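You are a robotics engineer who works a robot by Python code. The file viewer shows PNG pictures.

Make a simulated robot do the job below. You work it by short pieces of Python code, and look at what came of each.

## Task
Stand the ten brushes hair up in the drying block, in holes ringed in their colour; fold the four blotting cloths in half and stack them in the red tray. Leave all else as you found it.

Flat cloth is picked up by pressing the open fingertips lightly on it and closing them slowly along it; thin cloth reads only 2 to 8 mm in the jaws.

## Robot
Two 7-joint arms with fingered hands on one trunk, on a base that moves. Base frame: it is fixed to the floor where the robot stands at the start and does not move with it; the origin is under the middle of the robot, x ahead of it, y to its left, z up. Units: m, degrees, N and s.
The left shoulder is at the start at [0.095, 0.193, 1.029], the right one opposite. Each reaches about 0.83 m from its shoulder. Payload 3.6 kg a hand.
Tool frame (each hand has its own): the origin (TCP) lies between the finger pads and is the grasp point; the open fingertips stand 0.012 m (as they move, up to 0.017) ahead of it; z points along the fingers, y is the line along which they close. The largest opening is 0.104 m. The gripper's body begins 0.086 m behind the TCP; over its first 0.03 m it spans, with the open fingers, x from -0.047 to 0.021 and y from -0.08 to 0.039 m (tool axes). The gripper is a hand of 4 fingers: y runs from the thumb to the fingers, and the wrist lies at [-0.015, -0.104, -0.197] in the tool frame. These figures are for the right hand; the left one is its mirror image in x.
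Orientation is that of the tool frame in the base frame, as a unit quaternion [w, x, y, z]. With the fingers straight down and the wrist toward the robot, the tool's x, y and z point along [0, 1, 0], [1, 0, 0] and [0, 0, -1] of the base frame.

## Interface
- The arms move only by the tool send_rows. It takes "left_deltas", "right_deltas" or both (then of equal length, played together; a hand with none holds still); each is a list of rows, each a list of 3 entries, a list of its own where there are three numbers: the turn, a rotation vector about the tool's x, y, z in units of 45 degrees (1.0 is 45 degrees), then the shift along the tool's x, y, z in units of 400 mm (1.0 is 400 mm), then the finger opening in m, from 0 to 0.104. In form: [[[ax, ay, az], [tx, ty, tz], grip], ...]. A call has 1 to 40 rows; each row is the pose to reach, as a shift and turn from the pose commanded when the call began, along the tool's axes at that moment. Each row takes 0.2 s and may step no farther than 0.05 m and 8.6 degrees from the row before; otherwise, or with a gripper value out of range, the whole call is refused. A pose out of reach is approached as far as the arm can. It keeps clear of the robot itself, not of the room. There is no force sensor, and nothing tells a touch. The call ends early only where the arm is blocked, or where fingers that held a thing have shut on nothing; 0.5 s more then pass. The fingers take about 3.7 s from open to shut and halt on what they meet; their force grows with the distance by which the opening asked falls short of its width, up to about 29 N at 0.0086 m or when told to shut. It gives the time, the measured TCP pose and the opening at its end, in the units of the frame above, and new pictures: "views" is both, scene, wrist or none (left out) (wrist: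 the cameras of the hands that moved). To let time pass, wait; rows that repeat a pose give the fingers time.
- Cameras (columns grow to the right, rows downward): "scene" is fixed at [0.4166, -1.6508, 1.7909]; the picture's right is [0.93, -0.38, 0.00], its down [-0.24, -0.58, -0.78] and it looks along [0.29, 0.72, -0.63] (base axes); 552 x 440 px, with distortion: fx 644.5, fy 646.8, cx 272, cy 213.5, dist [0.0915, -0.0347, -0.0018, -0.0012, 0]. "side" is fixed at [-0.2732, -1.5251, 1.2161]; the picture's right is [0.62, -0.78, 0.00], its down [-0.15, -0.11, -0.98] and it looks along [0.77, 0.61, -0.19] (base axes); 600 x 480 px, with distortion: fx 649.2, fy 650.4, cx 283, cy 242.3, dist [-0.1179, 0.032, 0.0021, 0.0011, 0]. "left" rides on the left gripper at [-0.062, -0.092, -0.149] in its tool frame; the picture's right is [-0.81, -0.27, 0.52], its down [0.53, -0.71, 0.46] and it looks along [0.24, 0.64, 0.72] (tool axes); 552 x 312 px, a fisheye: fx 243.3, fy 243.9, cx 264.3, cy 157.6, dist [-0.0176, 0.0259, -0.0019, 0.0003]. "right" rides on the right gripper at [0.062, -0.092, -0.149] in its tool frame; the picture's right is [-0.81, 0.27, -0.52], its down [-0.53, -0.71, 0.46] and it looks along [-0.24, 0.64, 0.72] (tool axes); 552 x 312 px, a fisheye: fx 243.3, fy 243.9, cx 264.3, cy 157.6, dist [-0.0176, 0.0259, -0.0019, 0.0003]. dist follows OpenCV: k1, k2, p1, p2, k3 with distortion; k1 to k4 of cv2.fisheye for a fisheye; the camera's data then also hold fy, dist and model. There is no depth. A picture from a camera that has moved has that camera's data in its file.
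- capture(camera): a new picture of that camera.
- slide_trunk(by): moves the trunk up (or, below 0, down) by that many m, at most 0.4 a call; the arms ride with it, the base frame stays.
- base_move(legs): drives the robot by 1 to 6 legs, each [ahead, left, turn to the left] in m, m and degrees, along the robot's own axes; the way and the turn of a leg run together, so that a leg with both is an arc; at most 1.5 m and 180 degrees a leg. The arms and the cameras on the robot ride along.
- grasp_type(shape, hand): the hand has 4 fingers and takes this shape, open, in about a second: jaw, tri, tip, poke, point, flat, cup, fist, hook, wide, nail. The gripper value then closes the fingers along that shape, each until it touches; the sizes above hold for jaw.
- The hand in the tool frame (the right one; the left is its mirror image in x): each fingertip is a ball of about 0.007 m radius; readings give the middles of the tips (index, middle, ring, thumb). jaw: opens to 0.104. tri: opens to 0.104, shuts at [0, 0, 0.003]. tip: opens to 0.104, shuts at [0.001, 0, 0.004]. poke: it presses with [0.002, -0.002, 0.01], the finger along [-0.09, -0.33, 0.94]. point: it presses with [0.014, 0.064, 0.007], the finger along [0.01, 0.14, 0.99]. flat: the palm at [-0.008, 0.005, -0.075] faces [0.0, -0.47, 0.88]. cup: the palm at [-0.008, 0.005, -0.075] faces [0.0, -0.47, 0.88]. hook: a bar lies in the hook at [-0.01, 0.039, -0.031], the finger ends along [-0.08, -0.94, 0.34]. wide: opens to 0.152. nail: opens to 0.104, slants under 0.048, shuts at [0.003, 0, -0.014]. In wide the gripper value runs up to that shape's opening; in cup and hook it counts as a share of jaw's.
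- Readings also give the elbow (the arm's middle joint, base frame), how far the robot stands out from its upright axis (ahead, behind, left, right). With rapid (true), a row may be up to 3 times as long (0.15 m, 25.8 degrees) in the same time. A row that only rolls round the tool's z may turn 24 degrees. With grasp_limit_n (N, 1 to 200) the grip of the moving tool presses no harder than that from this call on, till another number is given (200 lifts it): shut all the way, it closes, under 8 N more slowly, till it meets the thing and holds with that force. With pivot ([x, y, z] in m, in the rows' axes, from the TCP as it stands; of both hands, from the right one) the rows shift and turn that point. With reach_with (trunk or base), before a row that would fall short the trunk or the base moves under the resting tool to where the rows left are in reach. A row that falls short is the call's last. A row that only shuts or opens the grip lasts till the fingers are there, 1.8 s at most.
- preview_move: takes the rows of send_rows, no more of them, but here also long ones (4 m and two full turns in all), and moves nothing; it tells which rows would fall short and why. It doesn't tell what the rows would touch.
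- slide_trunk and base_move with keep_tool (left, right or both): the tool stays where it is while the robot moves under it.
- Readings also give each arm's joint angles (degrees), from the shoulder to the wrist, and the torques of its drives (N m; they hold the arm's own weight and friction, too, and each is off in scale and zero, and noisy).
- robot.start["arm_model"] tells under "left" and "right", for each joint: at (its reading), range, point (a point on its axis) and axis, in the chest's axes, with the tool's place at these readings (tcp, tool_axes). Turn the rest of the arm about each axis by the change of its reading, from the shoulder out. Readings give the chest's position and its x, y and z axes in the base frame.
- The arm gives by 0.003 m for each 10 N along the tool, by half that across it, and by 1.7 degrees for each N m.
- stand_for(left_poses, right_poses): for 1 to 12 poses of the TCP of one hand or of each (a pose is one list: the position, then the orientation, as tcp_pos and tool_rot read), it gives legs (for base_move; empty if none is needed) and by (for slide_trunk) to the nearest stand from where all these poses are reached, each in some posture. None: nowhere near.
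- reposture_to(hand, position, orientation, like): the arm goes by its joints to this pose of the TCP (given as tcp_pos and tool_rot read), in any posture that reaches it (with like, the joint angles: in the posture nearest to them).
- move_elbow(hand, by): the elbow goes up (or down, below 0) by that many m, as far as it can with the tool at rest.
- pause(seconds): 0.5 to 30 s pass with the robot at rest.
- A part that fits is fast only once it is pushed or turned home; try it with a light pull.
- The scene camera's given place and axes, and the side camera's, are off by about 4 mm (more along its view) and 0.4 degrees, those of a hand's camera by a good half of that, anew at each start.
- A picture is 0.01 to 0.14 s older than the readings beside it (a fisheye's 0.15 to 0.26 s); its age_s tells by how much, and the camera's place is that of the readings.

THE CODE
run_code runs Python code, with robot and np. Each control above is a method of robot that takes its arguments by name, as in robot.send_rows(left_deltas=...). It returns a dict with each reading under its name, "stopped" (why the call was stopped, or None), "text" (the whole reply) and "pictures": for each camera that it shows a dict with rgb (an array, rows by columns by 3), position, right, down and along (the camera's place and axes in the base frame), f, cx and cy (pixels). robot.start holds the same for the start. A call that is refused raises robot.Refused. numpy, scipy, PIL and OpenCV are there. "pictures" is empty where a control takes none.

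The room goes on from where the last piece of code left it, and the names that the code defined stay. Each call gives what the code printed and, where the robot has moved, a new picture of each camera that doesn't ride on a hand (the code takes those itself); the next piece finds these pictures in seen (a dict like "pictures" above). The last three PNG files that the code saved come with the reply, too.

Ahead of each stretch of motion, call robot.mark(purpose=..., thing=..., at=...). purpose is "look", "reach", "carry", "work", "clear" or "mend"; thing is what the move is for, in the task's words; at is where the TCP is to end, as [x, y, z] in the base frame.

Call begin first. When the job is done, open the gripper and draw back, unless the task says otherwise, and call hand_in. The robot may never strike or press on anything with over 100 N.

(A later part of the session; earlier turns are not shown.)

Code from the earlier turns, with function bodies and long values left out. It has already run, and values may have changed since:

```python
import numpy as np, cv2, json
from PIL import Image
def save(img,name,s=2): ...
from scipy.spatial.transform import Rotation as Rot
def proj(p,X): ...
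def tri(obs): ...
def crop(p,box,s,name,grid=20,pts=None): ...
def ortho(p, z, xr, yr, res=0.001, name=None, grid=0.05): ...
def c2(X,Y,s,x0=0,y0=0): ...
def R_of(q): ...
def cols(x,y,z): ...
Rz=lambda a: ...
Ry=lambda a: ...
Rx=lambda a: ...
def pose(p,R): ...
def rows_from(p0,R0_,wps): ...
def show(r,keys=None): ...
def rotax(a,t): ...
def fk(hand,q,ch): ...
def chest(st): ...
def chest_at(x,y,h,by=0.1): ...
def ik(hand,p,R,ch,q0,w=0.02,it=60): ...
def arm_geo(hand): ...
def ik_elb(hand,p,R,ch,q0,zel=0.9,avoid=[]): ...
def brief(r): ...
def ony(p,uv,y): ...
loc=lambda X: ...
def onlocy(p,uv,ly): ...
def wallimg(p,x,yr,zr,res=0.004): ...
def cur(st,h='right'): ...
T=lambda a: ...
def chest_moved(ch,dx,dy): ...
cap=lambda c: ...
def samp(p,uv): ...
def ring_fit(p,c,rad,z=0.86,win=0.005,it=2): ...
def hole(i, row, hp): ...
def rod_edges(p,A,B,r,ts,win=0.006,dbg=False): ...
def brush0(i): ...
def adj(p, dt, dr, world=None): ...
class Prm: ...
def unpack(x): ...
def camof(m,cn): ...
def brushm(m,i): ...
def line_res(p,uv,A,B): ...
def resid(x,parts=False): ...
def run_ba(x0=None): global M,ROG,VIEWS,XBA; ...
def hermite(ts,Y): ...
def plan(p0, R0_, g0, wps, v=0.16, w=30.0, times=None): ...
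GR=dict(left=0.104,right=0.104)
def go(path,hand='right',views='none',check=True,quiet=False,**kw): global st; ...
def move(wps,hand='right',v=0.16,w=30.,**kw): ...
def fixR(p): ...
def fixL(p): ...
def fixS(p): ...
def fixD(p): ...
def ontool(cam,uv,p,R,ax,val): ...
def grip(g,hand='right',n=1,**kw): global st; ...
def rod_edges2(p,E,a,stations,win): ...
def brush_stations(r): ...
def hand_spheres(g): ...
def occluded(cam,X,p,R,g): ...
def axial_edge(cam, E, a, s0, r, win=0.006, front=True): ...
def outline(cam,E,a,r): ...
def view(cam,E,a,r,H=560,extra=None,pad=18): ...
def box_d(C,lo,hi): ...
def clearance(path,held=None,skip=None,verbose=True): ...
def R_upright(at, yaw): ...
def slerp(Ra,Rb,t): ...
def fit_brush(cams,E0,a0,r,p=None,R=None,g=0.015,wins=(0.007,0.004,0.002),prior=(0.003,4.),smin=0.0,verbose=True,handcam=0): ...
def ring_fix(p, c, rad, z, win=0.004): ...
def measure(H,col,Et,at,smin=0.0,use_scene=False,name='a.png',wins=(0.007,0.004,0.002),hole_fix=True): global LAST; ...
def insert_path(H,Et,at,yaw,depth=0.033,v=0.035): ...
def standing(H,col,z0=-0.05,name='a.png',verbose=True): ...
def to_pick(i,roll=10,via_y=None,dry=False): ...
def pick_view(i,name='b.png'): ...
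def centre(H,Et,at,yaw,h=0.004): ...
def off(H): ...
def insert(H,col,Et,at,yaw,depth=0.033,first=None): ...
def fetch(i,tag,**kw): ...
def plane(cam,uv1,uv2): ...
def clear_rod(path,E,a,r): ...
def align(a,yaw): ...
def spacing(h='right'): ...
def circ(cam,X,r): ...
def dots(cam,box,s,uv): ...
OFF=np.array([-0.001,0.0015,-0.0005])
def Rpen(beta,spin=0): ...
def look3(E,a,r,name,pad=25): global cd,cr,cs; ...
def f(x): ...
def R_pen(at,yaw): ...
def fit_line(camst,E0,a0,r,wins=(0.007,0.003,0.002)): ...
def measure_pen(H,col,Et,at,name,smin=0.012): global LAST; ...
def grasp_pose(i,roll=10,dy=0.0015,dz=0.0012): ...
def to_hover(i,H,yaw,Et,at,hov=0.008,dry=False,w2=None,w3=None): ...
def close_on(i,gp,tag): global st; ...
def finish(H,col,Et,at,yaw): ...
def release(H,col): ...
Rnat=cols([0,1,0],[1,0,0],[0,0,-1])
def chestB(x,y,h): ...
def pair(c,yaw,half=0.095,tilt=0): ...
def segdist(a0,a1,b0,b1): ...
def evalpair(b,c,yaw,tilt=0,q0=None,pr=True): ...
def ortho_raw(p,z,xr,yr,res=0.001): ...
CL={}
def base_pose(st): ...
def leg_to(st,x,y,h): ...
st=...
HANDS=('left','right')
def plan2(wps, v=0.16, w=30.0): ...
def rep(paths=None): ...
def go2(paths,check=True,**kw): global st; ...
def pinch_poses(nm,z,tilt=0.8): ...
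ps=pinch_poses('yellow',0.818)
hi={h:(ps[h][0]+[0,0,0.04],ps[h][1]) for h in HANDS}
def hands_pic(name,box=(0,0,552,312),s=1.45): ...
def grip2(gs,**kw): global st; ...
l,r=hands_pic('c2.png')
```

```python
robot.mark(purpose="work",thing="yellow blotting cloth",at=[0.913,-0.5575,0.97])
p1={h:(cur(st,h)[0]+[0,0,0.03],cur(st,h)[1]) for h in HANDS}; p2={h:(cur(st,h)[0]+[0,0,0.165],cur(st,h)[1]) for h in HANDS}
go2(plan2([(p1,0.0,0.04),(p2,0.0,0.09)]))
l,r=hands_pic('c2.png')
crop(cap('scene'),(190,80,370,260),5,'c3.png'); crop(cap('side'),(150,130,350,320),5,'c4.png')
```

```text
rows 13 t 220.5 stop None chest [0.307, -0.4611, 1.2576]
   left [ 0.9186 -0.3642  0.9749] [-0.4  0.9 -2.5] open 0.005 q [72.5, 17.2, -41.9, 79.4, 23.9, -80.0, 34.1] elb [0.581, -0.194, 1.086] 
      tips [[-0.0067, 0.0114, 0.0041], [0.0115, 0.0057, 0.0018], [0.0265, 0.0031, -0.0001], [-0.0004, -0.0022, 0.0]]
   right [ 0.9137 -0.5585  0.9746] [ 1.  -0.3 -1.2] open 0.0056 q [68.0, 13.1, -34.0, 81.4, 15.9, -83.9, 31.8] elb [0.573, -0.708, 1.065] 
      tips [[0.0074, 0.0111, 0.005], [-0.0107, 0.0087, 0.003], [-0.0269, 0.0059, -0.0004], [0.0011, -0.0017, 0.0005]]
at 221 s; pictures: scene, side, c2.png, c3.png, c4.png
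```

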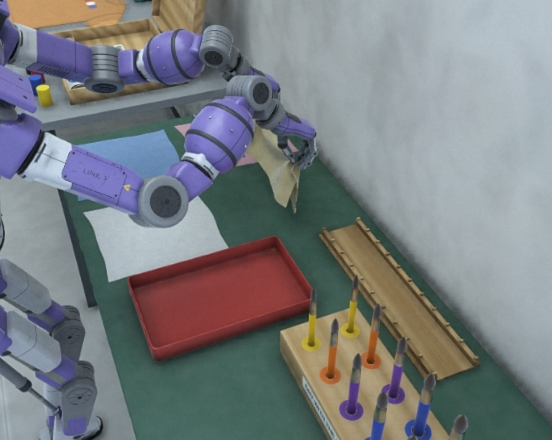

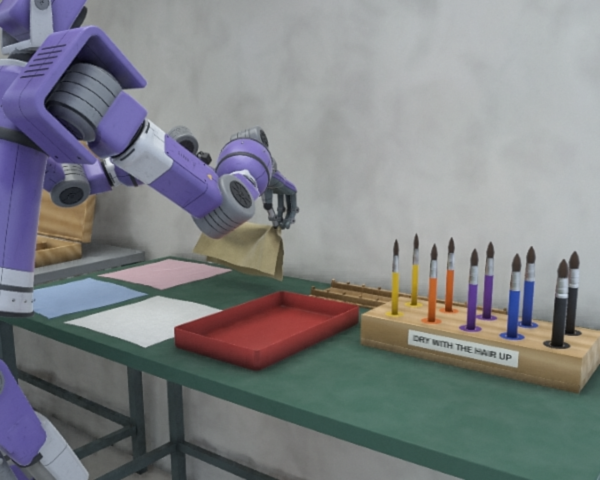

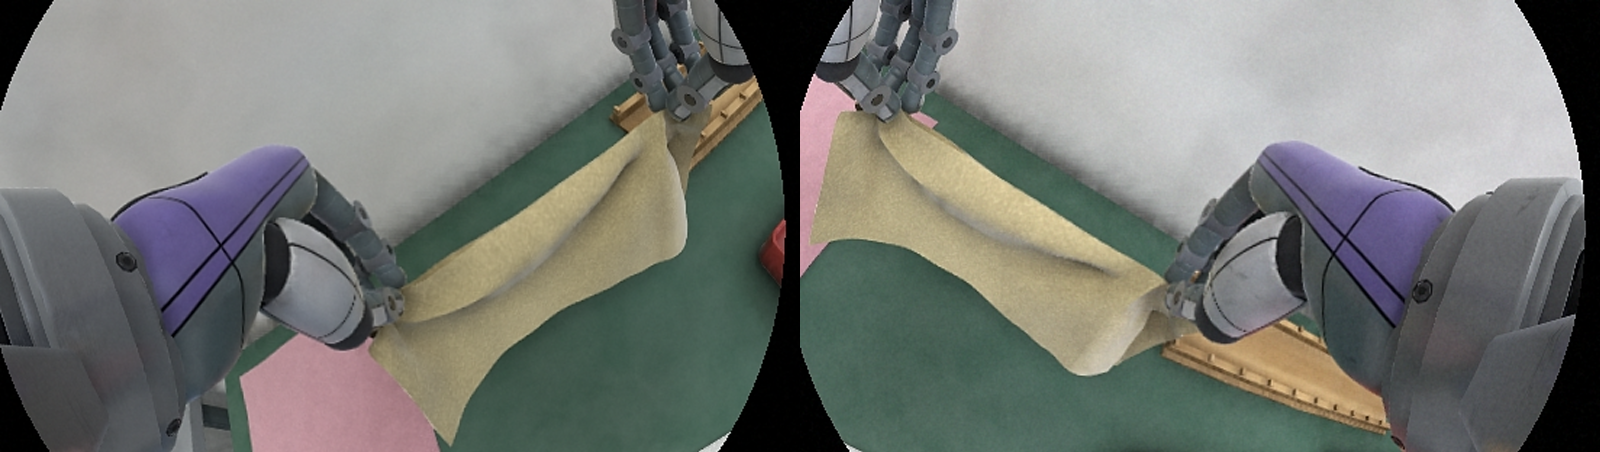

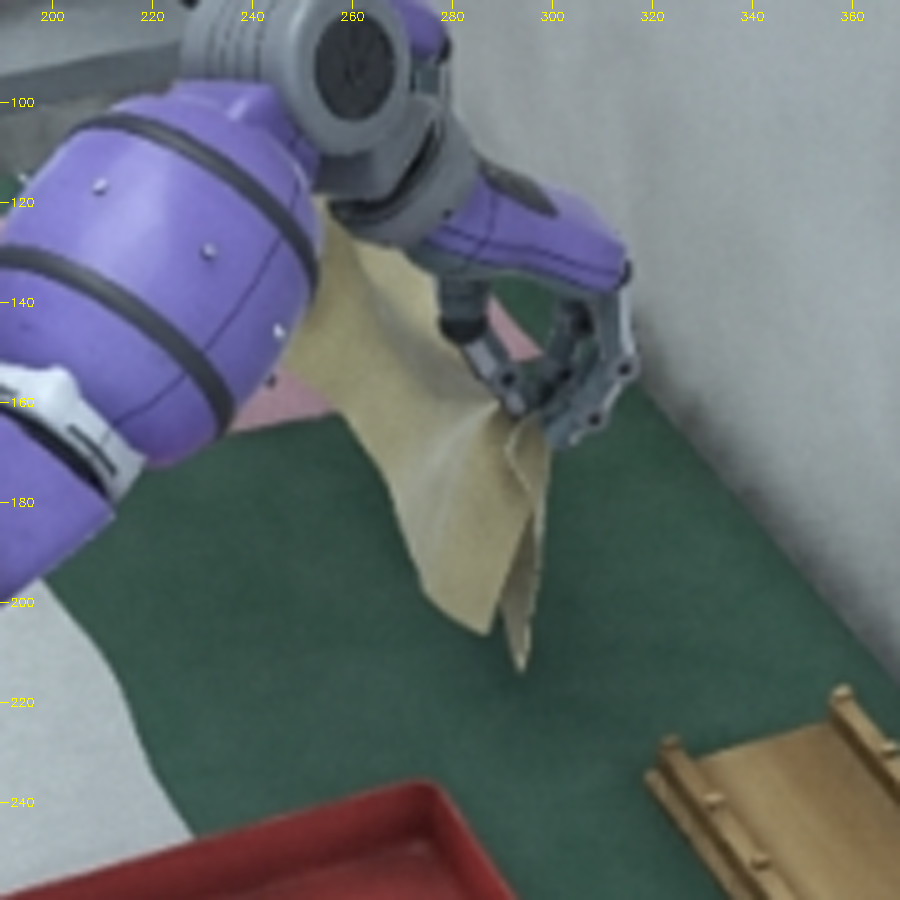

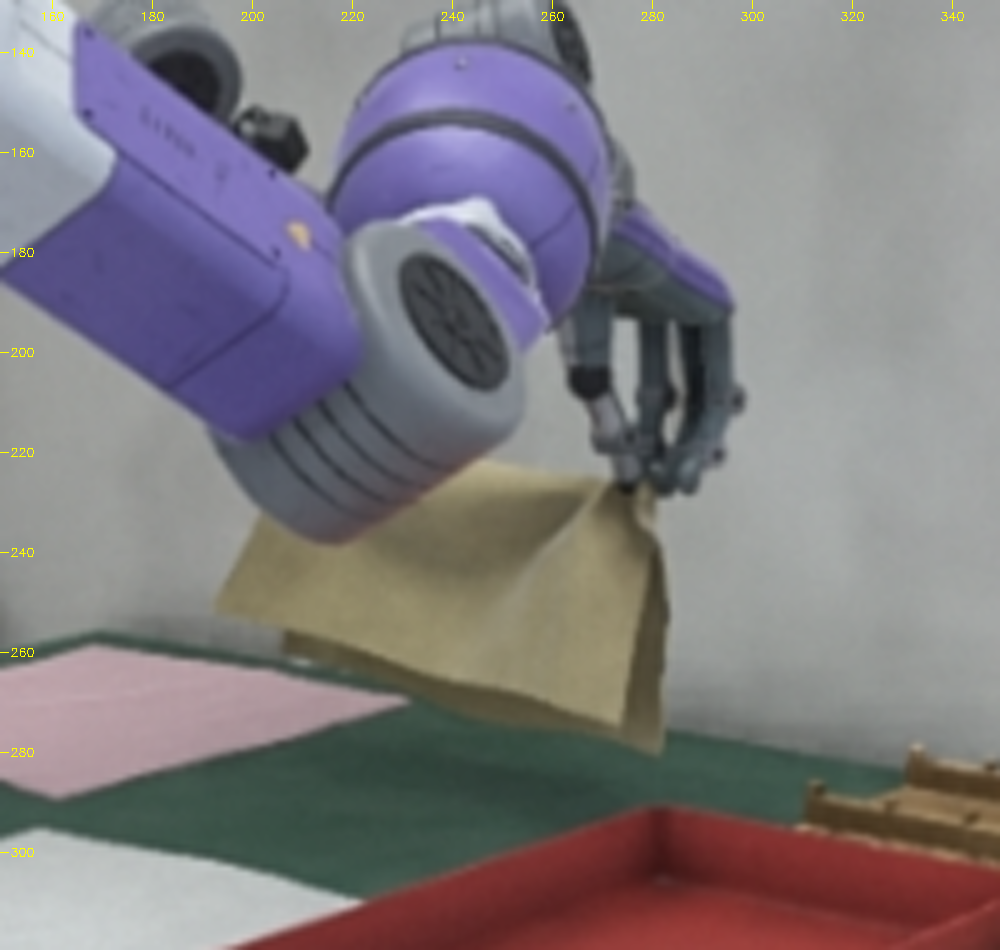

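```python
cs,cd,cl,cr=fixS(cap('scene')),fixD(cap('side')),fixL(l),fixR(r)
pL,pR=cur(st,'left')[0],cur(st,'right')[0]
for nm,o,ph in [('NR',[(cs,c2(489,634,5,190,80)),(cd,c2(622,727,5,150,130))],pR),('FR',[(cs,c2(521,673,5,190,80)),(cd,c2(662,755,5,150,130))],pR),
  ('NL',[(cd,c2(215,608,5,150,130)),(cr,c2(12,240,1.45)),(cl,c2(450,445,1.45))],pL)]:
    X,e=tri(o); print(nm,X,X-ph,np.linalg.norm(X-ph),e)
for y in (-0.33,-0.34): print('FL',ony(cd,c2(283,655,5,150,130),y)-pL)
```

```text
NR [ 0.8971 -0.5667  0.8559] [-0.0166 -0.0082 -0.1187] 0.12017264866104206 [array([-0., -0.]), array([-0., -0.])]
FR [ 0.9061 -0.5841  0.8429] [-0.0076 -0.0256 -0.1317] 0.13438905849496496 [array([-0., -0.]), array([0., 0.])]
NL [ 0.8472 -0.3379  0.8944] [-0.0714  0.0263 -0.0805] 0.11076803465018883 [array([-0.4, -0.1]), array([-0.8,  1. ]), array([ 0. , -2.1])]
FL [[-0.0143  0.0342 -0.116 ]]
FL [[-0.0242  0.0242 -0.113 ]]
at 222 s; pictures: none, as the robot has not moved
```

```python
l,r=hands_pic('c2.png'); crop(cap('side'),(150,180,330,300),6,'c4.png')
```

```text
at 222 s; pictures: c2.png, c4.png
```

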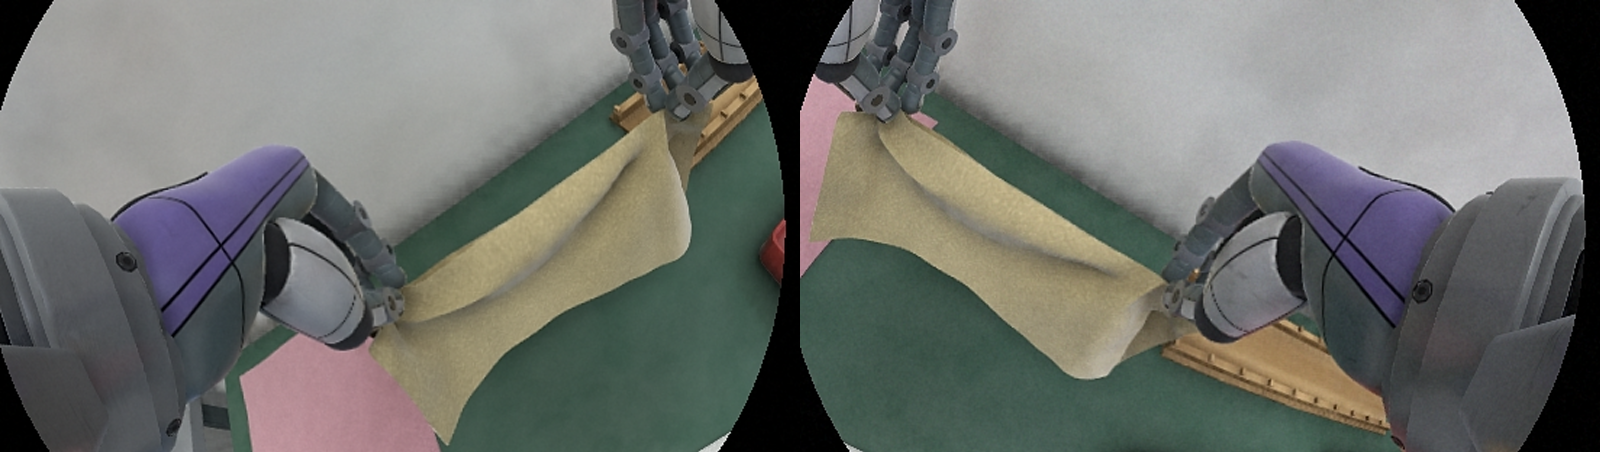

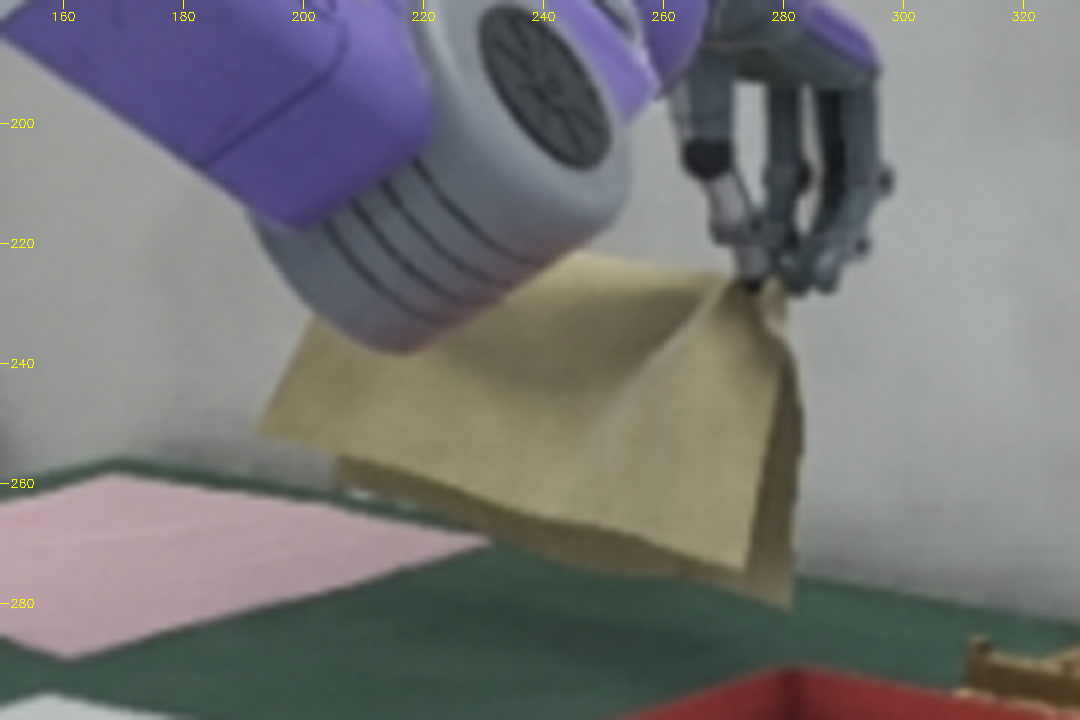

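```python
print(brief(st))
pS=cap('scene'); pD=cap('side')
from PIL import Image
Image.fromarray(pS['rgb']).resize((1104,880),Image.LANCZOS).save('s.png')
Image.fromarray(pD['rgb']).resize((1200,960),Image.LANCZOS).save('d.png')
```

```text
{'stopped': None, 'clock': 220.5, 'robot x, y, heading': [0.2799, -0.462, 0.1], 'chest position': [0.307, -0.4611, 1.2576], 'stands out': [0.69, 0.26, 0.34, 0.32]}
left [0.9186, -0.3642, 0.9749] [0.004, 0.716, 0.698, 0.006] 0.005 [72.5, 17.2, -41.9, 79.4, 23.9, -80.0, 34.1] elb [0.581, -0.194, 1.086]
right [0.9137, -0.5585, 0.9746] [0.007, 0.716, 0.698, 0.005] 0.0056 [68.0, 13.1, -34.0, 81.4, 15.9, -83.9, 31.8] elb [0.573, -0.708, 1.065]
None
at 222 s; pictures: s.png, d.png
```

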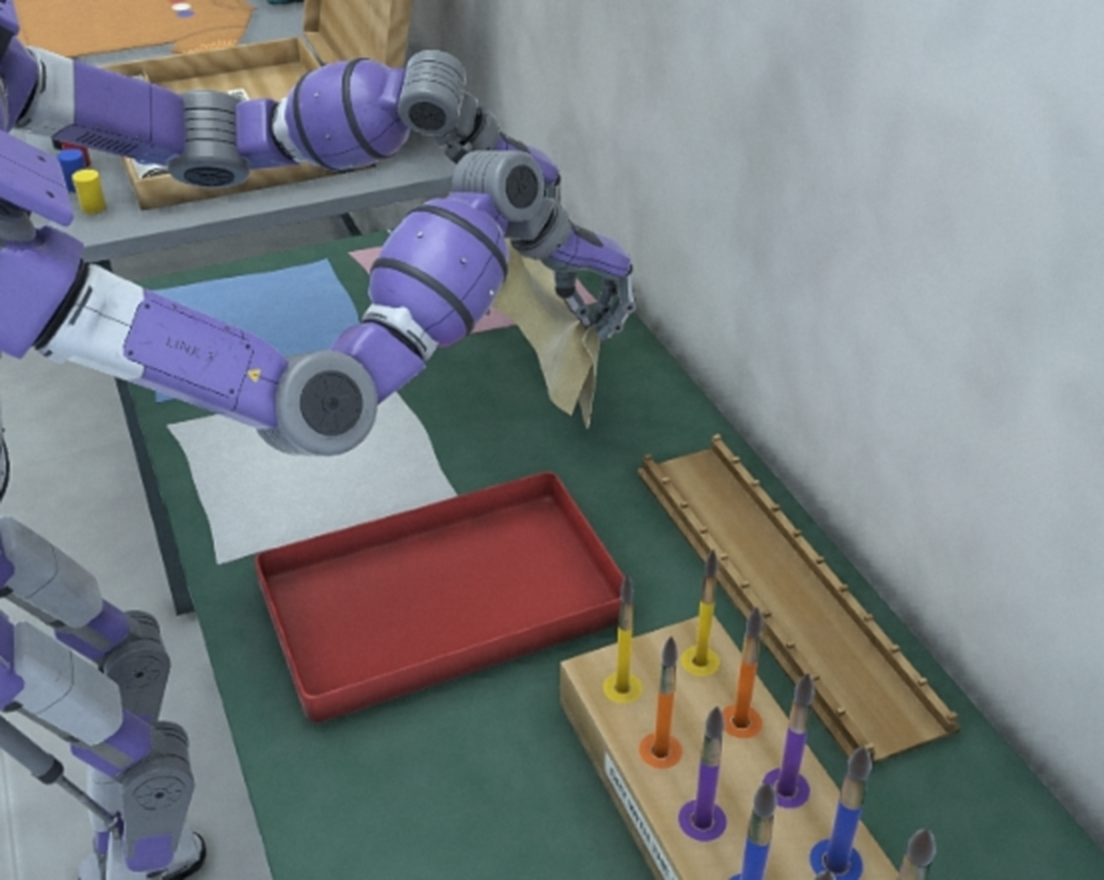

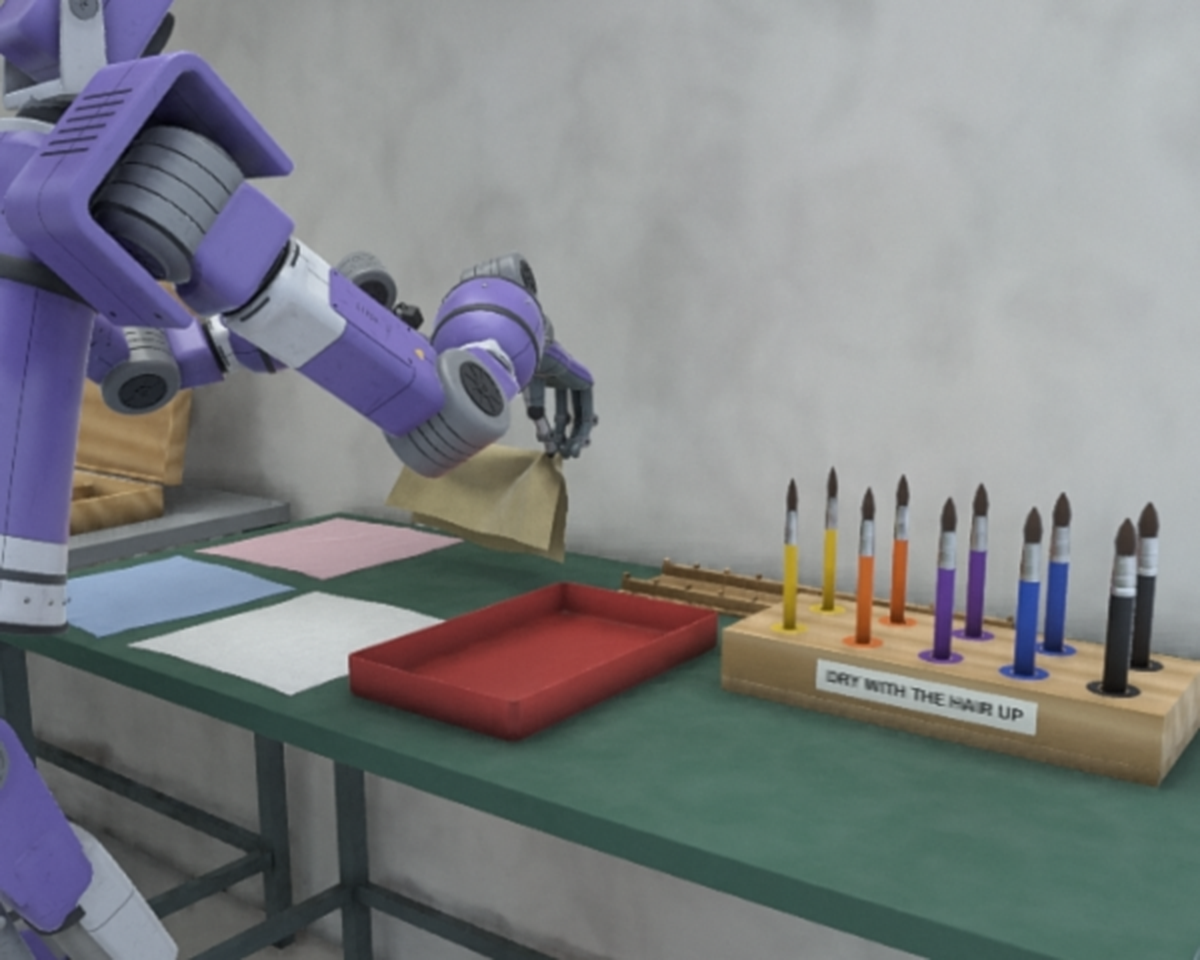

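```python
q0={h:st[h+'_joint angles'] for h in HANDS}
for b in [(0.28,-0.34,-50),(0.28,-0.38,-55),(0.26,-0.34,-55),(0.30,-0.38,-60),(0.28,-0.42,-50)]:
    q=evalpair(b,(0.673,-0.64,0.975),-89,tilt=5,q0=q0)
    q=evalpair(b,(0.673,-0.80,0.815),-89,tilt=12,q0=q)
    print()
print(robot.start['arm_model']['right'])
```

```text
(0.28, -0.34, -50) (0.673, -0.64, 0.975) -89 fore dist 0.22
     left [ 61.  47. -38. 101.  64. -64.  -4.] e 0.000 elb [ 0.73 -0.24  1.1 ] mg 43
     right [  35.  -23.  -41.  106.  -54. -114.   52.] e 0.000 elb [ 0.33 -0.49  0.99] mg 0
(0.28, -0.34, -50) (0.673, -0.8, 0.815) -89 fore dist 0.20
     left [ 68.  14. -46.  42.  71. -35. -38.] e 0.000 elb [ 0.66 -0.41  1.06] mg 37
     right [ 49.   4. -49.  78. -25. -90.  83.] e 0.000 elb [ 0.27 -0.63  0.99] mg 25

(0.28, -0.38, -55) (0.673, -0.64, 0.975) -89 fore dist 0.23
     left [ 50.  64. -33. 111.  70. -56.  -1.] e 0.000 elb [ 0.74 -0.23  1.13] mg 33
     right [  33.  -23.  -51.  105.  -52. -115.   58.] e 0.021 elb [ 0.31 -0.51  0.98] mg 0
(0.28, -0.38, -55) (0.673, -0.8, 0.815) -89 fore dist 0.21
     left [ 59.  30. -45.  64.  65. -35. -24.] e 0.000 elb [ 0.69 -0.39  1.05] mg 53
     right [ 51.  -0. -60.  77. -22. -94.  88.] e 0.000 elb [ 0.27 -0.66  0.99] mg 21

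(0.26, -0.34, -55) (0.673, -0.64, 0.975) -89 fore dist 0.22
     left [ 56.  55. -33. 101.  68. -61.  -6.] e 0.000 elb [ 0.72 -0.24  1.11] mg 43
     right [  42.  -23.  -47.   97.  -46. -115.   59.] e 0.007 elb [ 0.32 -0.51  1.  ] mg 0
(0.26, -0.34, -55) (0.673, -0.8, 0.815) -89 fore dist 0.20
     left [ 66.  20. -41.  45.  71. -36. -40.] e 0.000 elb [ 0.65 -0.41  1.06] mg 43
     right [ 61.   0. -66.  66. -12. -89.  93.] e 0.000 elb [ 0.27 -0.65  1.03] mg 23

(0.3, -0.38, -60) (0.673, -0.64, 0.975) -89 fore dist 0.23
     left [ 40.  74. -28. 118.  68. -49.   7.] e 0.000 elb [ 0.78 -0.23  1.16] mg 26
     right [  31.  -23.  -55.  106.  -52. -115.   56.] e 0.019 elb [ 0.32 -0.51  0.98] mg 0
(0.3, -0.38, -60) (0.673, -0.8, 0.815) -89 fore dist 0.22
     left [ 54.  38. -46.  74.  59. -33. -12.] e 0.000 elb [ 0.72 -0.38  1.05] mg 61
     right [ 50.  -1. -62.  78. -23. -92.  86.] e 0.000 elb [ 0.27 -0.65  0.99] mg 22

(0.28, -0.42, -50) (0.673, -0.64, 0.975) -89 fore dist 0.24
     left [ 51.  64. -35. 112.  72. -56.  -4.] e 0.000 elb [ 0.73 -0.23  1.13] mg 32
     right [  27.  -23.  -53.  108.  -59. -115.   59.] e 0.035 elb [ 0.31 -0.53  0.98] mg 0
(0.28, -0.42, -50) (0.673, -0.8, 0.815) -89 fore dist 0.21
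     left [ 57.  30. -47.  69.  65. -36. -25.] e 0.000 elb [ 0.68 -0.39  1.04] mg 53
     right [ 40.  -3. -49.  84. -36. -95.  82.] e 0.000 elb [ 0.27 -0.65  0.97] mg 20

{'at': [-4.41, 66.44, 72.53, 99.65, 84.16, -84.65, -12.85], 'range': [[-66.0, 170.0], [-23.0, 147.0], [-147.0, 147.0], [2.0, 144.0], [-164.0, 164.0], [-115.0, 115.0], [-172.0, 172.0]], 'point': [[0.02, -0.1246, 0.0], [0.02, -0.1926, 0.0], [0.0171, -0.2784, -0.0373], [0.0211, -0.4897, -0.0996], [0.0558, -0.5384, -0.0236], [0.1276, -0.5819, 0.1533], [0.1803, -0.5819, 0.1376]], 'axis': [[0.0, -1.0, 0.0], [-0.997, 0.0, 0.0769], [-0.0307, -0.9167, -0.3985], [-0.9299, -0.12, 0.3477], [0.3665, -0.2222, 0.9035], [-0.0636, -0.9748, -0.2139], [0.9584, 0.0001, -0.2856]], 'slides': [False, False, False, False, False, False, False], 'tcp': [0.3287, -0.5669, 0.0566], 'tool_axes': [[0.0001, 1.0, 0.0009], [0.8048, -0.0006, 0.5935], [0.5935, 0.0006, -0.8048]]}
at 222 s; pictures: none, as the robot has not moved
```

```python
import itertools,time
t0=time.time()
res=[]
for bx,by,bh in itertools.product([0.20,0.25,0.30],[-0.24,-0.29,-0.34],[-40,-50,-60]):
    b=(bx,by,bh); ch=chestB(*b); row=[]
    qq={'left':[60,47,-38,101,64,-64,-4],'right':[42,-15,-47,97,-46,-105,59]}
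    for c,tl in [((0.673,-0.655,0.965),15),((0.673,-0.80,0.815),12)]:
        ps=pair(c,-89,tilt=tl)
        for h in HANDS:
            o=ik_elb(h,ps[h][0],ps[h][1],ch,qq[h],zel=0.96); qq[h]=o[0]; row.append(round(o[3]) if o[1]<0.003 else -round(o[1]*1000))
    res.append((min(row),b,row,np.round(qq['left'])[3]))
for r in sorted(res,reverse=True)[:14]: print(r)
print(time.time()-t0)
print(robot.start['text'][:3000])
```

```text
(5, (0.3, -0.29, -60), [39, 5, 43, 27], np.float64(45.0))
(5, (0.3, -0.34, -40), [47, 5, 20, 26], np.float64(22.0))
(4, (0.25, -0.29, -60), [49, 4, 15, 16], np.float64(17.0))
(3, (0.3, -0.34, -50), [39, 3, 38, 26], np.float64(49.0))
(1, (0.3, -0.34, -60), [32, 1, 53, 25], np.float64(64.0))
(1, (0.25, -0.34, -50), [49, 1, 24, 25], np.float64(26.0))
(0, (0.25, -0.34, -60), [42, 0, 48, 17], np.float64(50.0))
(0, (0.2, -0.34, -60), [53, 0, 20, 0], np.float64(22.0))
(-4, (0.3, -0.29, -50), [47, 8, -4, 30], np.float64(13.0))
(-13, (0.3, -0.24, -60), [49, 11, -13, 27], np.float64(12.0))
(-30, (0.25, -0.34, -40), [58, 3, -30, 26], np.float64(11.0))
(-30, (0.2, -0.34, -50), [61, 0, -30, 19], np.float64(11.0))
(-34, (0.2, -0.29, -60), [61, 7, -34, -15], np.float64(11.0))
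(-35, (0.25, -0.29, -50), [58, 6, -35, 29], np.float64(11.0))
5.56145167350769
clock: 0.0
left_tcp_pos: [0.5928, 0.0777, 0.9683]
left_tool_rot: [0.0, 0.707, 0.707, 0.0]
left_opening: 0.1036
left_shape: jaw
left_fingertips: [[-0.0065, 0.0584, 0.0036], [0.0107, 0.0596, 0.0036], [0.0272, 0.0592, 0.0001], [-0.0004, -0.0585, 0.0014]]
left_joint angles: [127.5, 31.1, -66.1, 100.6, 60.7, -98.2, 60.9]
left_joint torques: [17.09, 0.23, 7.18, -1.13, -0.55, 0.31, 0.25]
left_elbow: [0.375, 0.331, 1.047]
right_tcp_pos: [0.3766, -0.5669, 0.8917]
right_tool_rot: [0.0, 0.707, 0.707, 0.0]
right_opening: 0.1036
right_shape: jaw
right_fingertips: [[0.0062, 0.0577, 0.0027], [-0.0111, 0.0585, 0.0035], [-0.0287, 0.0591, 0.0001], [-0.0007, -0.0589, 0.0024]]
right_joint angles: [-4.4, 66.4, 72.5, 99.6, 84.2, -84.7, -12.8]
right_joint torques: [1.82, 11.94, 7.35, 2.62, 0.2, 0.64, -0.13]
right_elbow: [0.036, -0.49, 0.949]
trunk travel left (down, up): [-0.257, 0.279]
robot x, y, heading: [-0.0015, -0.001, 0.2]
stands out: [0.67, 0.29, 0.4, 0.63]
chest position: [0.0785, -0.0, 1.0412]
chest axes: [[0.8049, 0.0, -0.5935], [0.0, 1.0, 0.0], [0.5935, 0.0, 0.8049]]
at 222 s; pictures: none, as the robot has not moved
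```

```python
print(st['trunk travel left (down, up)'])
LAY=[(-0.675,0.948,14),(-0.72,0.915,12),(-0.755,0.865,9),(-0.795,0.816,6)]
for b in [(0.29,-0.33,-52),(0.28,-0.31,-55),(0.28,-0.34,-50)]:
    q=q0
    for y,z,tl in LAY: q=evalpair(b,(0.673,y,z),-88.8,tilt=tl,q0=q)
    print()
```

```text
[-0.476, 0.06]
(0.29, -0.33, -52) (0.673, -0.675, 0.948) -88.8 fore dist 0.22
     left [ 56.  46. -39.  98.  60. -49.  -5.] e 0.000 elb [ 0.73 -0.24  1.08] mg 46
     right [  34.  -17.  -43.  103.  -55. -105.   57.] e 0.000 elb [ 0.31 -0.49  0.97] mg 6
(0.29, -0.33, -52) (0.673, -0.72, 0.915) -88.8 fore dist 0.22
     left [ 62.  38. -47.  86.  59. -47.  -7.] e 0.000 elb [ 0.73 -0.29  1.08] mg 58
     right [  39.  -10.  -40.   98.  -43. -102.   62.] e 0.000 elb [ 0.3  -0.54  0.97] mg 13
(0.29, -0.33, -52) (0.673, -0.755, 0.865) -88.8 fore dist 0.21
     left [ 64.  28. -47.  70.  58. -45. -14.] e 0.000 elb [ 0.7  -0.34  1.06] mg 51
     right [ 44.  -2. -42.  90. -31. -97.  71.] e 0.000 elb [ 0.28 -0.58  0.98] mg 18
(0.29, -0.33, -52) (0.673, -0.795, 0.816) -88.8 fore dist 0.20
     left [ 68.  13. -41.  44.  58. -43. -30.] e 0.000 elb [ 0.66 -0.41  1.06] mg 36
     right [ 51.   5. -49.  78. -16. -90.  80.] e 0.000 elb [ 0.27 -0.63  0.99] mg 25

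(0.28, -0.31, -55) (0.673, -0.675, 0.948) -88.8 fore dist 0.22
     left [ 59.  49. -43.  95.  63. -46.  -3.] e 0.000 elb [ 0.74 -0.24  1.1 ] mg 49
     right [  40.  -16.  -45.   98.  -49. -105.   60.] e 0.000 elb [ 0.3  -0.5   0.98] mg 7
(0.28, -0.31, -55) (0.673, -0.72, 0.915) -88.8 fore dist 0.22
     left [ 63.  38. -45.  82.  60. -46.  -8.] e 0.000 elb [ 0.72 -0.29  1.08] mg 61
     right [  46.   -8.  -44.   92.  -36. -102.   66.] e 0.000 elb [ 0.29 -0.55  0.99] mg 13
(0.28, -0.31, -55) (0.673, -0.755, 0.865) -88.8 fore dist 0.21
     left [ 65.  27. -44.  65.  59. -45. -17.] e 0.000 elb [ 0.69 -0.34  1.06] mg 50
     right [ 53.  -0. -51.  83. -20. -97.  78.] e 0.000 elb [ 0.28 -0.6   1.  ] mg 18
(0.28, -0.31, -55) (0.673, -0.795, 0.816) -88.8 fore dist 0.20
     left [ 71.  12. -38.  35.  60. -41. -36.] e 0.000 elb [ 0.65 -0.42  1.08] mg 33
     right [ 66.   7. -69.  69.   2. -87.  92.] e 0.000 elb [ 0.27 -0.66  1.04] mg 28

(0.28, -0.34, -50) (0.673, -0.675, 0.948) -88.8 fore dist 0.22
     left [ 58.  45. -40.  96.  63. -49.  -8.] e 0.000 elb [ 0.72 -0.24  1.08] mg 48
     right [  34.  -18.  -42.  102.  -56. -105.   57.] e 0.000 elb [ 0.31 -0.5   0.97] mg 5
(0.28, -0.34, -50) (0.673, -0.72, 0.915) -88.8 fore dist 0.22
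     left [ 63.  37. -47.  84.  61. -47. -10.] e 0.000 elb [ 0.71 -0.29  1.08] mg 60
     right [  38.  -11.  -39.   98.  -45. -103.   62.] e 0.000 elb [ 0.3  -0.54  0.97] mg 12
(0.28, -0.34, -50) (0.673, -0.755, 0.865) -88.8 fore dist 0.21
     left [ 65.  26. -47.  68.  60. -46. -18.] e 0.000 elb [ 0.69 -0.34  1.06] mg 49
     right [ 43.  -3. -41.  90. -33. -98.  71.] e 0.000 elb [ 0.28 -0.59  0.97] mg 17
(0.28, -0.34, -50) (0.673, -0.795, 0.816) -88.8 fore dist 0.20
     left [ 70.  11. -42.  40.  61. -42. -34.] e 0.000 elb [ 0.65 -0.42  1.07] mg 34
     right [ 50.   4. -47.  79. -18. -91.  80.] e 0.000 elb [ 0.27 -0.63  0.99] mg 24
at 222 s; pictures: none, as the robot has not moved
```

```python
TS=(0.29,-0.33,-52.)
def carry_pose(half,c=(0.673,-0.67,0.95),yaw=-88.8,tilt=14):
    (x0,y0),h0=base_pose(st); loc=Rz(-TS[2])@(np.array(c)-[TS[0],TS[1],0])
    return pair(Rz(h0)@loc+[x0,y0,0],yaw-TS[2]+h0,half=half,tilt=tilt)
def half_now(): return np.linalg.norm(cur(st,'left')[0]-cur(st,'right')[0])/2
HF=half_now(); print(HF)
cp=carry_pose(HF); print(cp['left'][0],cp['right'][0])
robot.mark(purpose='carry',thing='yellow blotting cloth',at=[0.673,-0.67,0.95])
paths=plan2([(cp,0.0,0.13)],w=22)
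print([round(np.linalg.norm(a[0]-b[0])/2,4) for a,b in zip(paths['left'],paths['right'])])
go2(paths)
print(leg_to(st,*TS))
```

```text
0.09718100380218347
[ 0.8412 -0.2898  0.95  ] [ 0.7251 -0.4456  0.95  ]
[np.float64(0.0968), np.float64(0.0958), np.float64(0.0945), np.float64(0.0934), np.float64(0.0927), np.float64(0.0927), np.float64(0.0934), np.float64(0.0945), np.float64(0.0958), np.float64(0.0968), np.float64(0.0972)]
rows 11 t 224.2 stop None chest [0.307, -0.4612, 1.2578]
   left [ 0.8415 -0.2899  0.9494] [ 0.3 -0.1 -0.6] open 0.0048 q [52.8, 44.3, -34.0, 98.7, 60.4, -51.8, -7.5] elb [0.474, -0.062, 1.069] 
      tips [[-0.0067, 0.0114, 0.0041], [0.0115, 0.0057, 0.0018], [0.0265, 0.0031, -0.0001], [-0.0004, -0.0022, 0.0]]
   right [ 0.7256 -0.445   0.9503] [0.5 0.6 0.3] open 0.0056 q [42.4, -9.0, -51.1, 103.8, -43.3, -115.3, 65.4] elb [0.462, -0.582, 0.978] 
      tips [[0.0059, 0.011, 0.0043], [-0.0111, 0.0084, 0.0024], [-0.0269, 0.0059, -0.0004], [0.0019, -0.0001, -0.0001]]
[-0.049775657798921374, 0.126895880328257, -52.10313229174077]
at 224 s; pictures: scene, side
```

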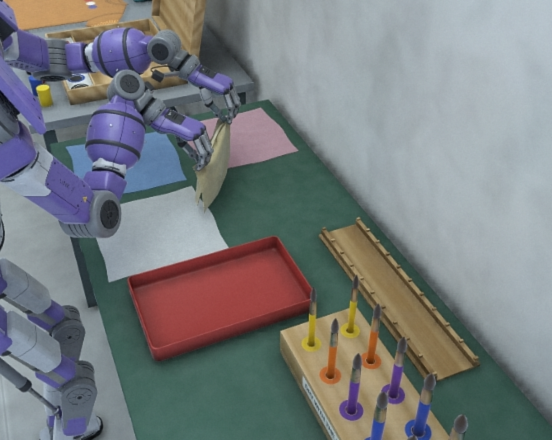

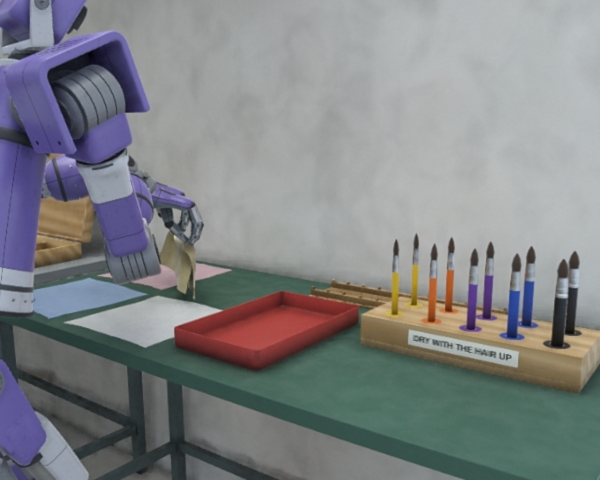

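```python
a=crop(seen['scene'],(150,90,290,230),5,None); b=crop(seen['side'],(120,190,260,330),5,None)
Image.fromarray(np.hstack([a,b])).save('z.png')
l,r=hands_pic('h.png')
```

```text
at 225 s; pictures: z.png, h.png
```

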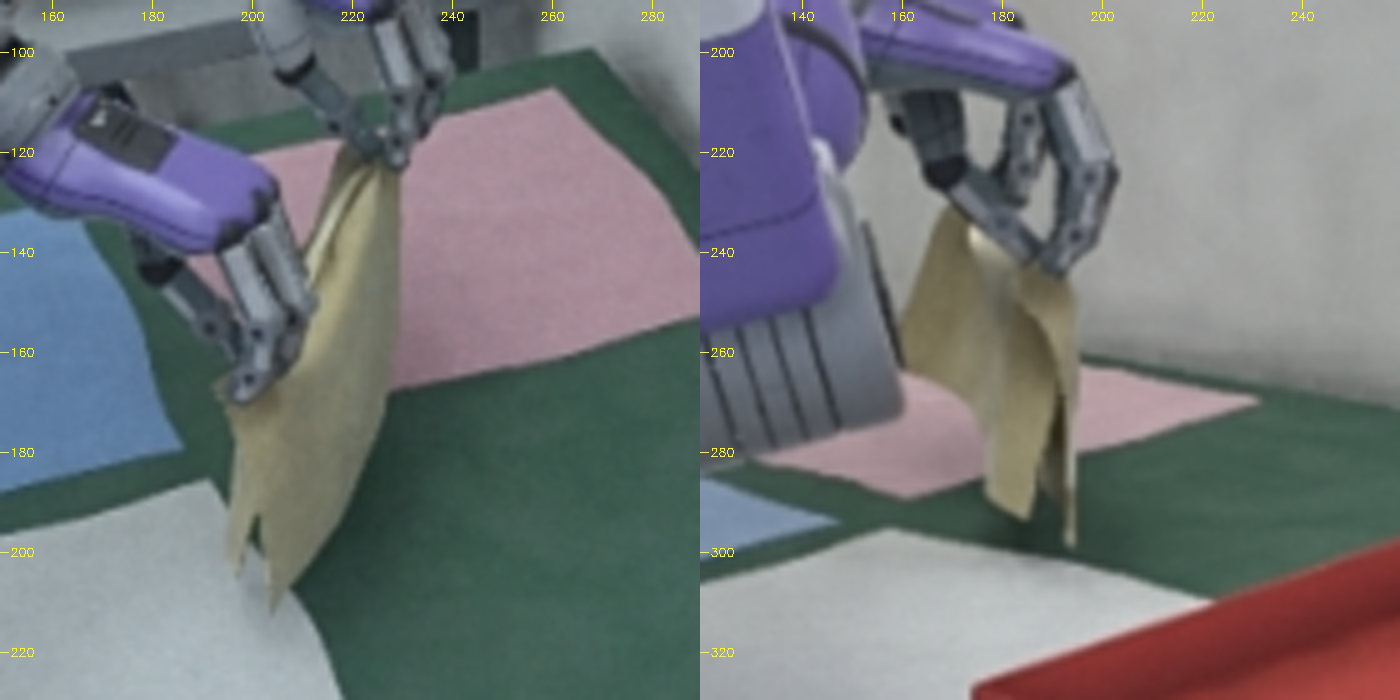

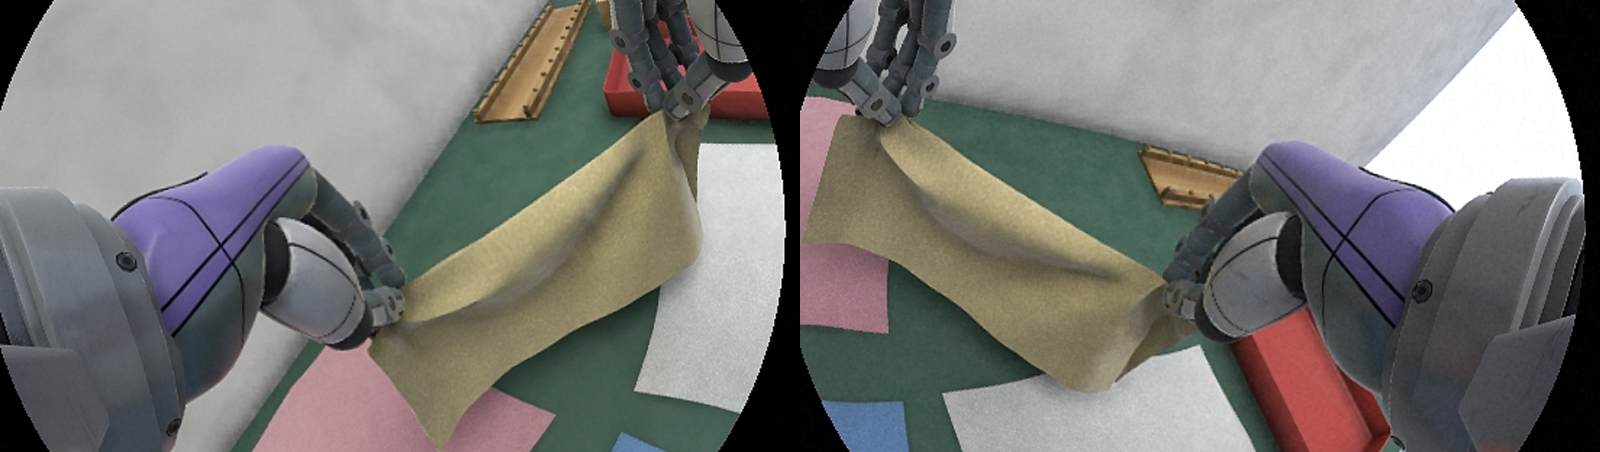

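```python
pS=fixS(seen['scene']); pD=fixD(seen['side'])
X,e=tri([(pS,(204,212)),(pD,(193.3,299))]); print(X,e)
print(tri([(pS,(196.5,205.5)),(pD,(185,293.5))]))
if X[2]>0.808:
    robot.mark(purpose='carry',thing='yellow blotting cloth',at=[0.673,-0.67,0.95])
    st=robot.base_move(legs=[leg_to(st,*TS)]); brief(st); print(base_pose(st))
```

```text
[ 0.7227 -0.468   0.8178] [array([0.1, 0.1]), array([-0.1, -0.1])]
(array([ 0.7092, -0.4549,  0.8317]), [array([0.1, 0.2]), array([-0.2, -0.2])])
{'stopped': None, 'clock': 228.1, 'robot x, y, heading': [0.2893, -0.3329, -52.0], 'chest position': [0.308, -0.3515, 1.2578], 'stands out': [0.61, 0.26, 0.48, 0.26]}
left [0.7725, -0.6667, 0.9492] [0.123, 0.992, 0.011, 0.0] 0.0048 [52.9, 44.3, -34.1, 98.7, 60.3, -51.9, -7.4] elb [0.725, -0.237, 1.069]
right [0.5791, -0.6709, 0.9502] [0.119, 0.993, 0.009, 0.003] 0.0056 [42.5, -9.0, -51.2, 103.8, -43.2, -115.2, 65.4] elb [0.308, -0.548, 0.978]
(array([ 0.2911, -0.33  ]), np.float64(-51.814454093669326))
at 228 s; pictures: scene, side
```

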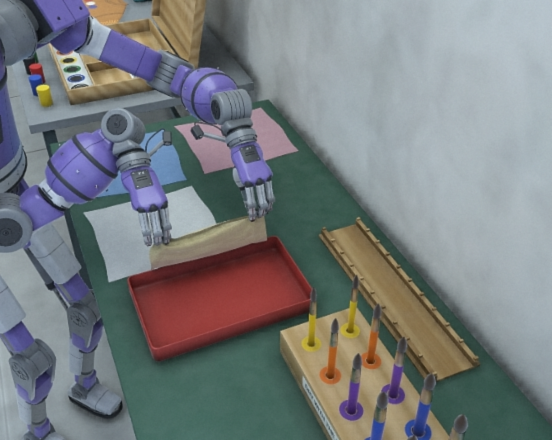

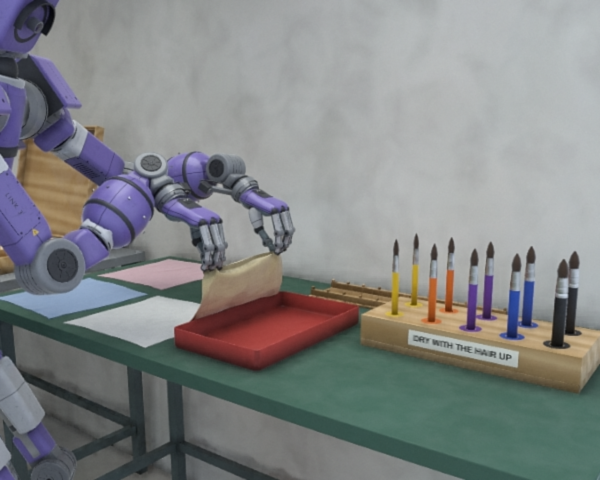

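```python
pS=fixS(seen['scene']); pD=fixD(seen['side'])
tips=[cur(st,h)[0] for h in HANDS]
a=crop(pS,(120,180,320,370),4,None,pts=proj(pS,tips)); b=crop(pD,(165,200,365,390),4,None,pts=proj(pD,tips))
Image.fromarray(np.hstack([a,b])).save('z.png')
l,r=hands_pic('h.png')
ortho(pS,0.84,(0.45,0.9),(-0.9,-0.58),0.0006,'o.png')
def wall_clear(poses,g):
    # distance of the hand models to the four tray walls and floor
    out={}
    for h in HANDS:
        p,R=poses[h]; Sp=hand_spheres(max(g,0.004)).copy()
        if h=='left': Sp[:,0]*=-1
        C=(p+Sp[:,:3]@R.T-[0.673,-0.740,0])@Rz(1.2); rad=Sp[:,3]
        d=dict(R=box_d(C,[-0.17,-0.104,0.7],[0.17,-0.100,0.84]),L=box_d(C,[-0.17,0.100,0.7],[0.17,0.104,0.84]),F=box_d(C,[0.166,-0.104,0.7],[0.17,0.104,0.84]),N=box_d(C,[-0.17,-0.104,0.7],[-0.166,0.104,0.84]),fl=C[:,2]-0.804)
        out[h]={k:int(round(1000*(v-rad).min())) for k,v in d.items()}
    return out
for tl in (0,6,12):
  for z,g in ((0.822,0.004),(0.828,0.02),(0.84,0.03)):
    print(tl,z,g,wall_clear(pair((0.673,-0.795,z),-88.8,half=HF,tilt=tl),g))
```

```text
0 0.822 0.004 {'left': {'R': 4, 'L': 113, 'F': 31, 'N': 226, 'fl': 6}, 'right': {'R': 4, 'L': 113, 'F': 228, 'N': 29, 'fl': 6}}
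0 0.828 0.02 {'left': {'R': 3, 'L': 116, 'F': 32, 'N': 230, 'fl': 12}, 'right': {'R': 3, 'L': 116, 'F': 232, 'N': 30, 'fl': 12}}
0 0.84 0.03 {'left': {'R': 5, 'L': 117, 'F': 34, 'N': 237, 'fl': 24}, 'right': {'R': 5, 'L': 117, 'F': 239, 'N': 31, 'fl': 24}}
6 0.822 0.004 {'left': {'R': 9, 'L': 99, 'F': 32, 'N': 220, 'fl': 6}, 'right': {'R': 9, 'L': 99, 'F': 222, 'N': 29, 'fl': 6}}
6 0.828 0.02 {'left': {'R': 6, 'L': 104, 'F': 33, 'N': 223, 'fl': 11}, 'right': {'R': 6, 'L': 104, 'F': 225, 'N': 31, 'fl': 11}}
6 0.84 0.03 {'left': {'R': 9, 'L': 112, 'F': 34, 'N': 230, 'fl': 23}, 'right': {'R': 9, 'L': 112, 'F': 232, 'N': 32, 'fl': 23}}
12 0.822 0.004 {'left': {'R': 12, 'L': 86, 'F': 32, 'N': 214, 'fl': 5}, 'right': {'R': 12, 'L': 86, 'F': 216, 'N': 30, 'fl': 5}}
12 0.828 0.02 {'left': {'R': 9, 'L': 90, 'F': 33, 'N': 217, 'fl': 10}, 'right': {'R': 9, 'L': 90, 'F': 219, 'N': 31, 'fl': 10}}
12 0.84 0.03 {'left': {'R': 11, 'L': 100, 'F': 34, 'N': 223, 'fl': 20}, 'right': {'R': 11, 'L': 100, 'F': 225, 'N': 32, 'fl': 20}}
at 228 s; pictures: z.png, h.png, o.png
```

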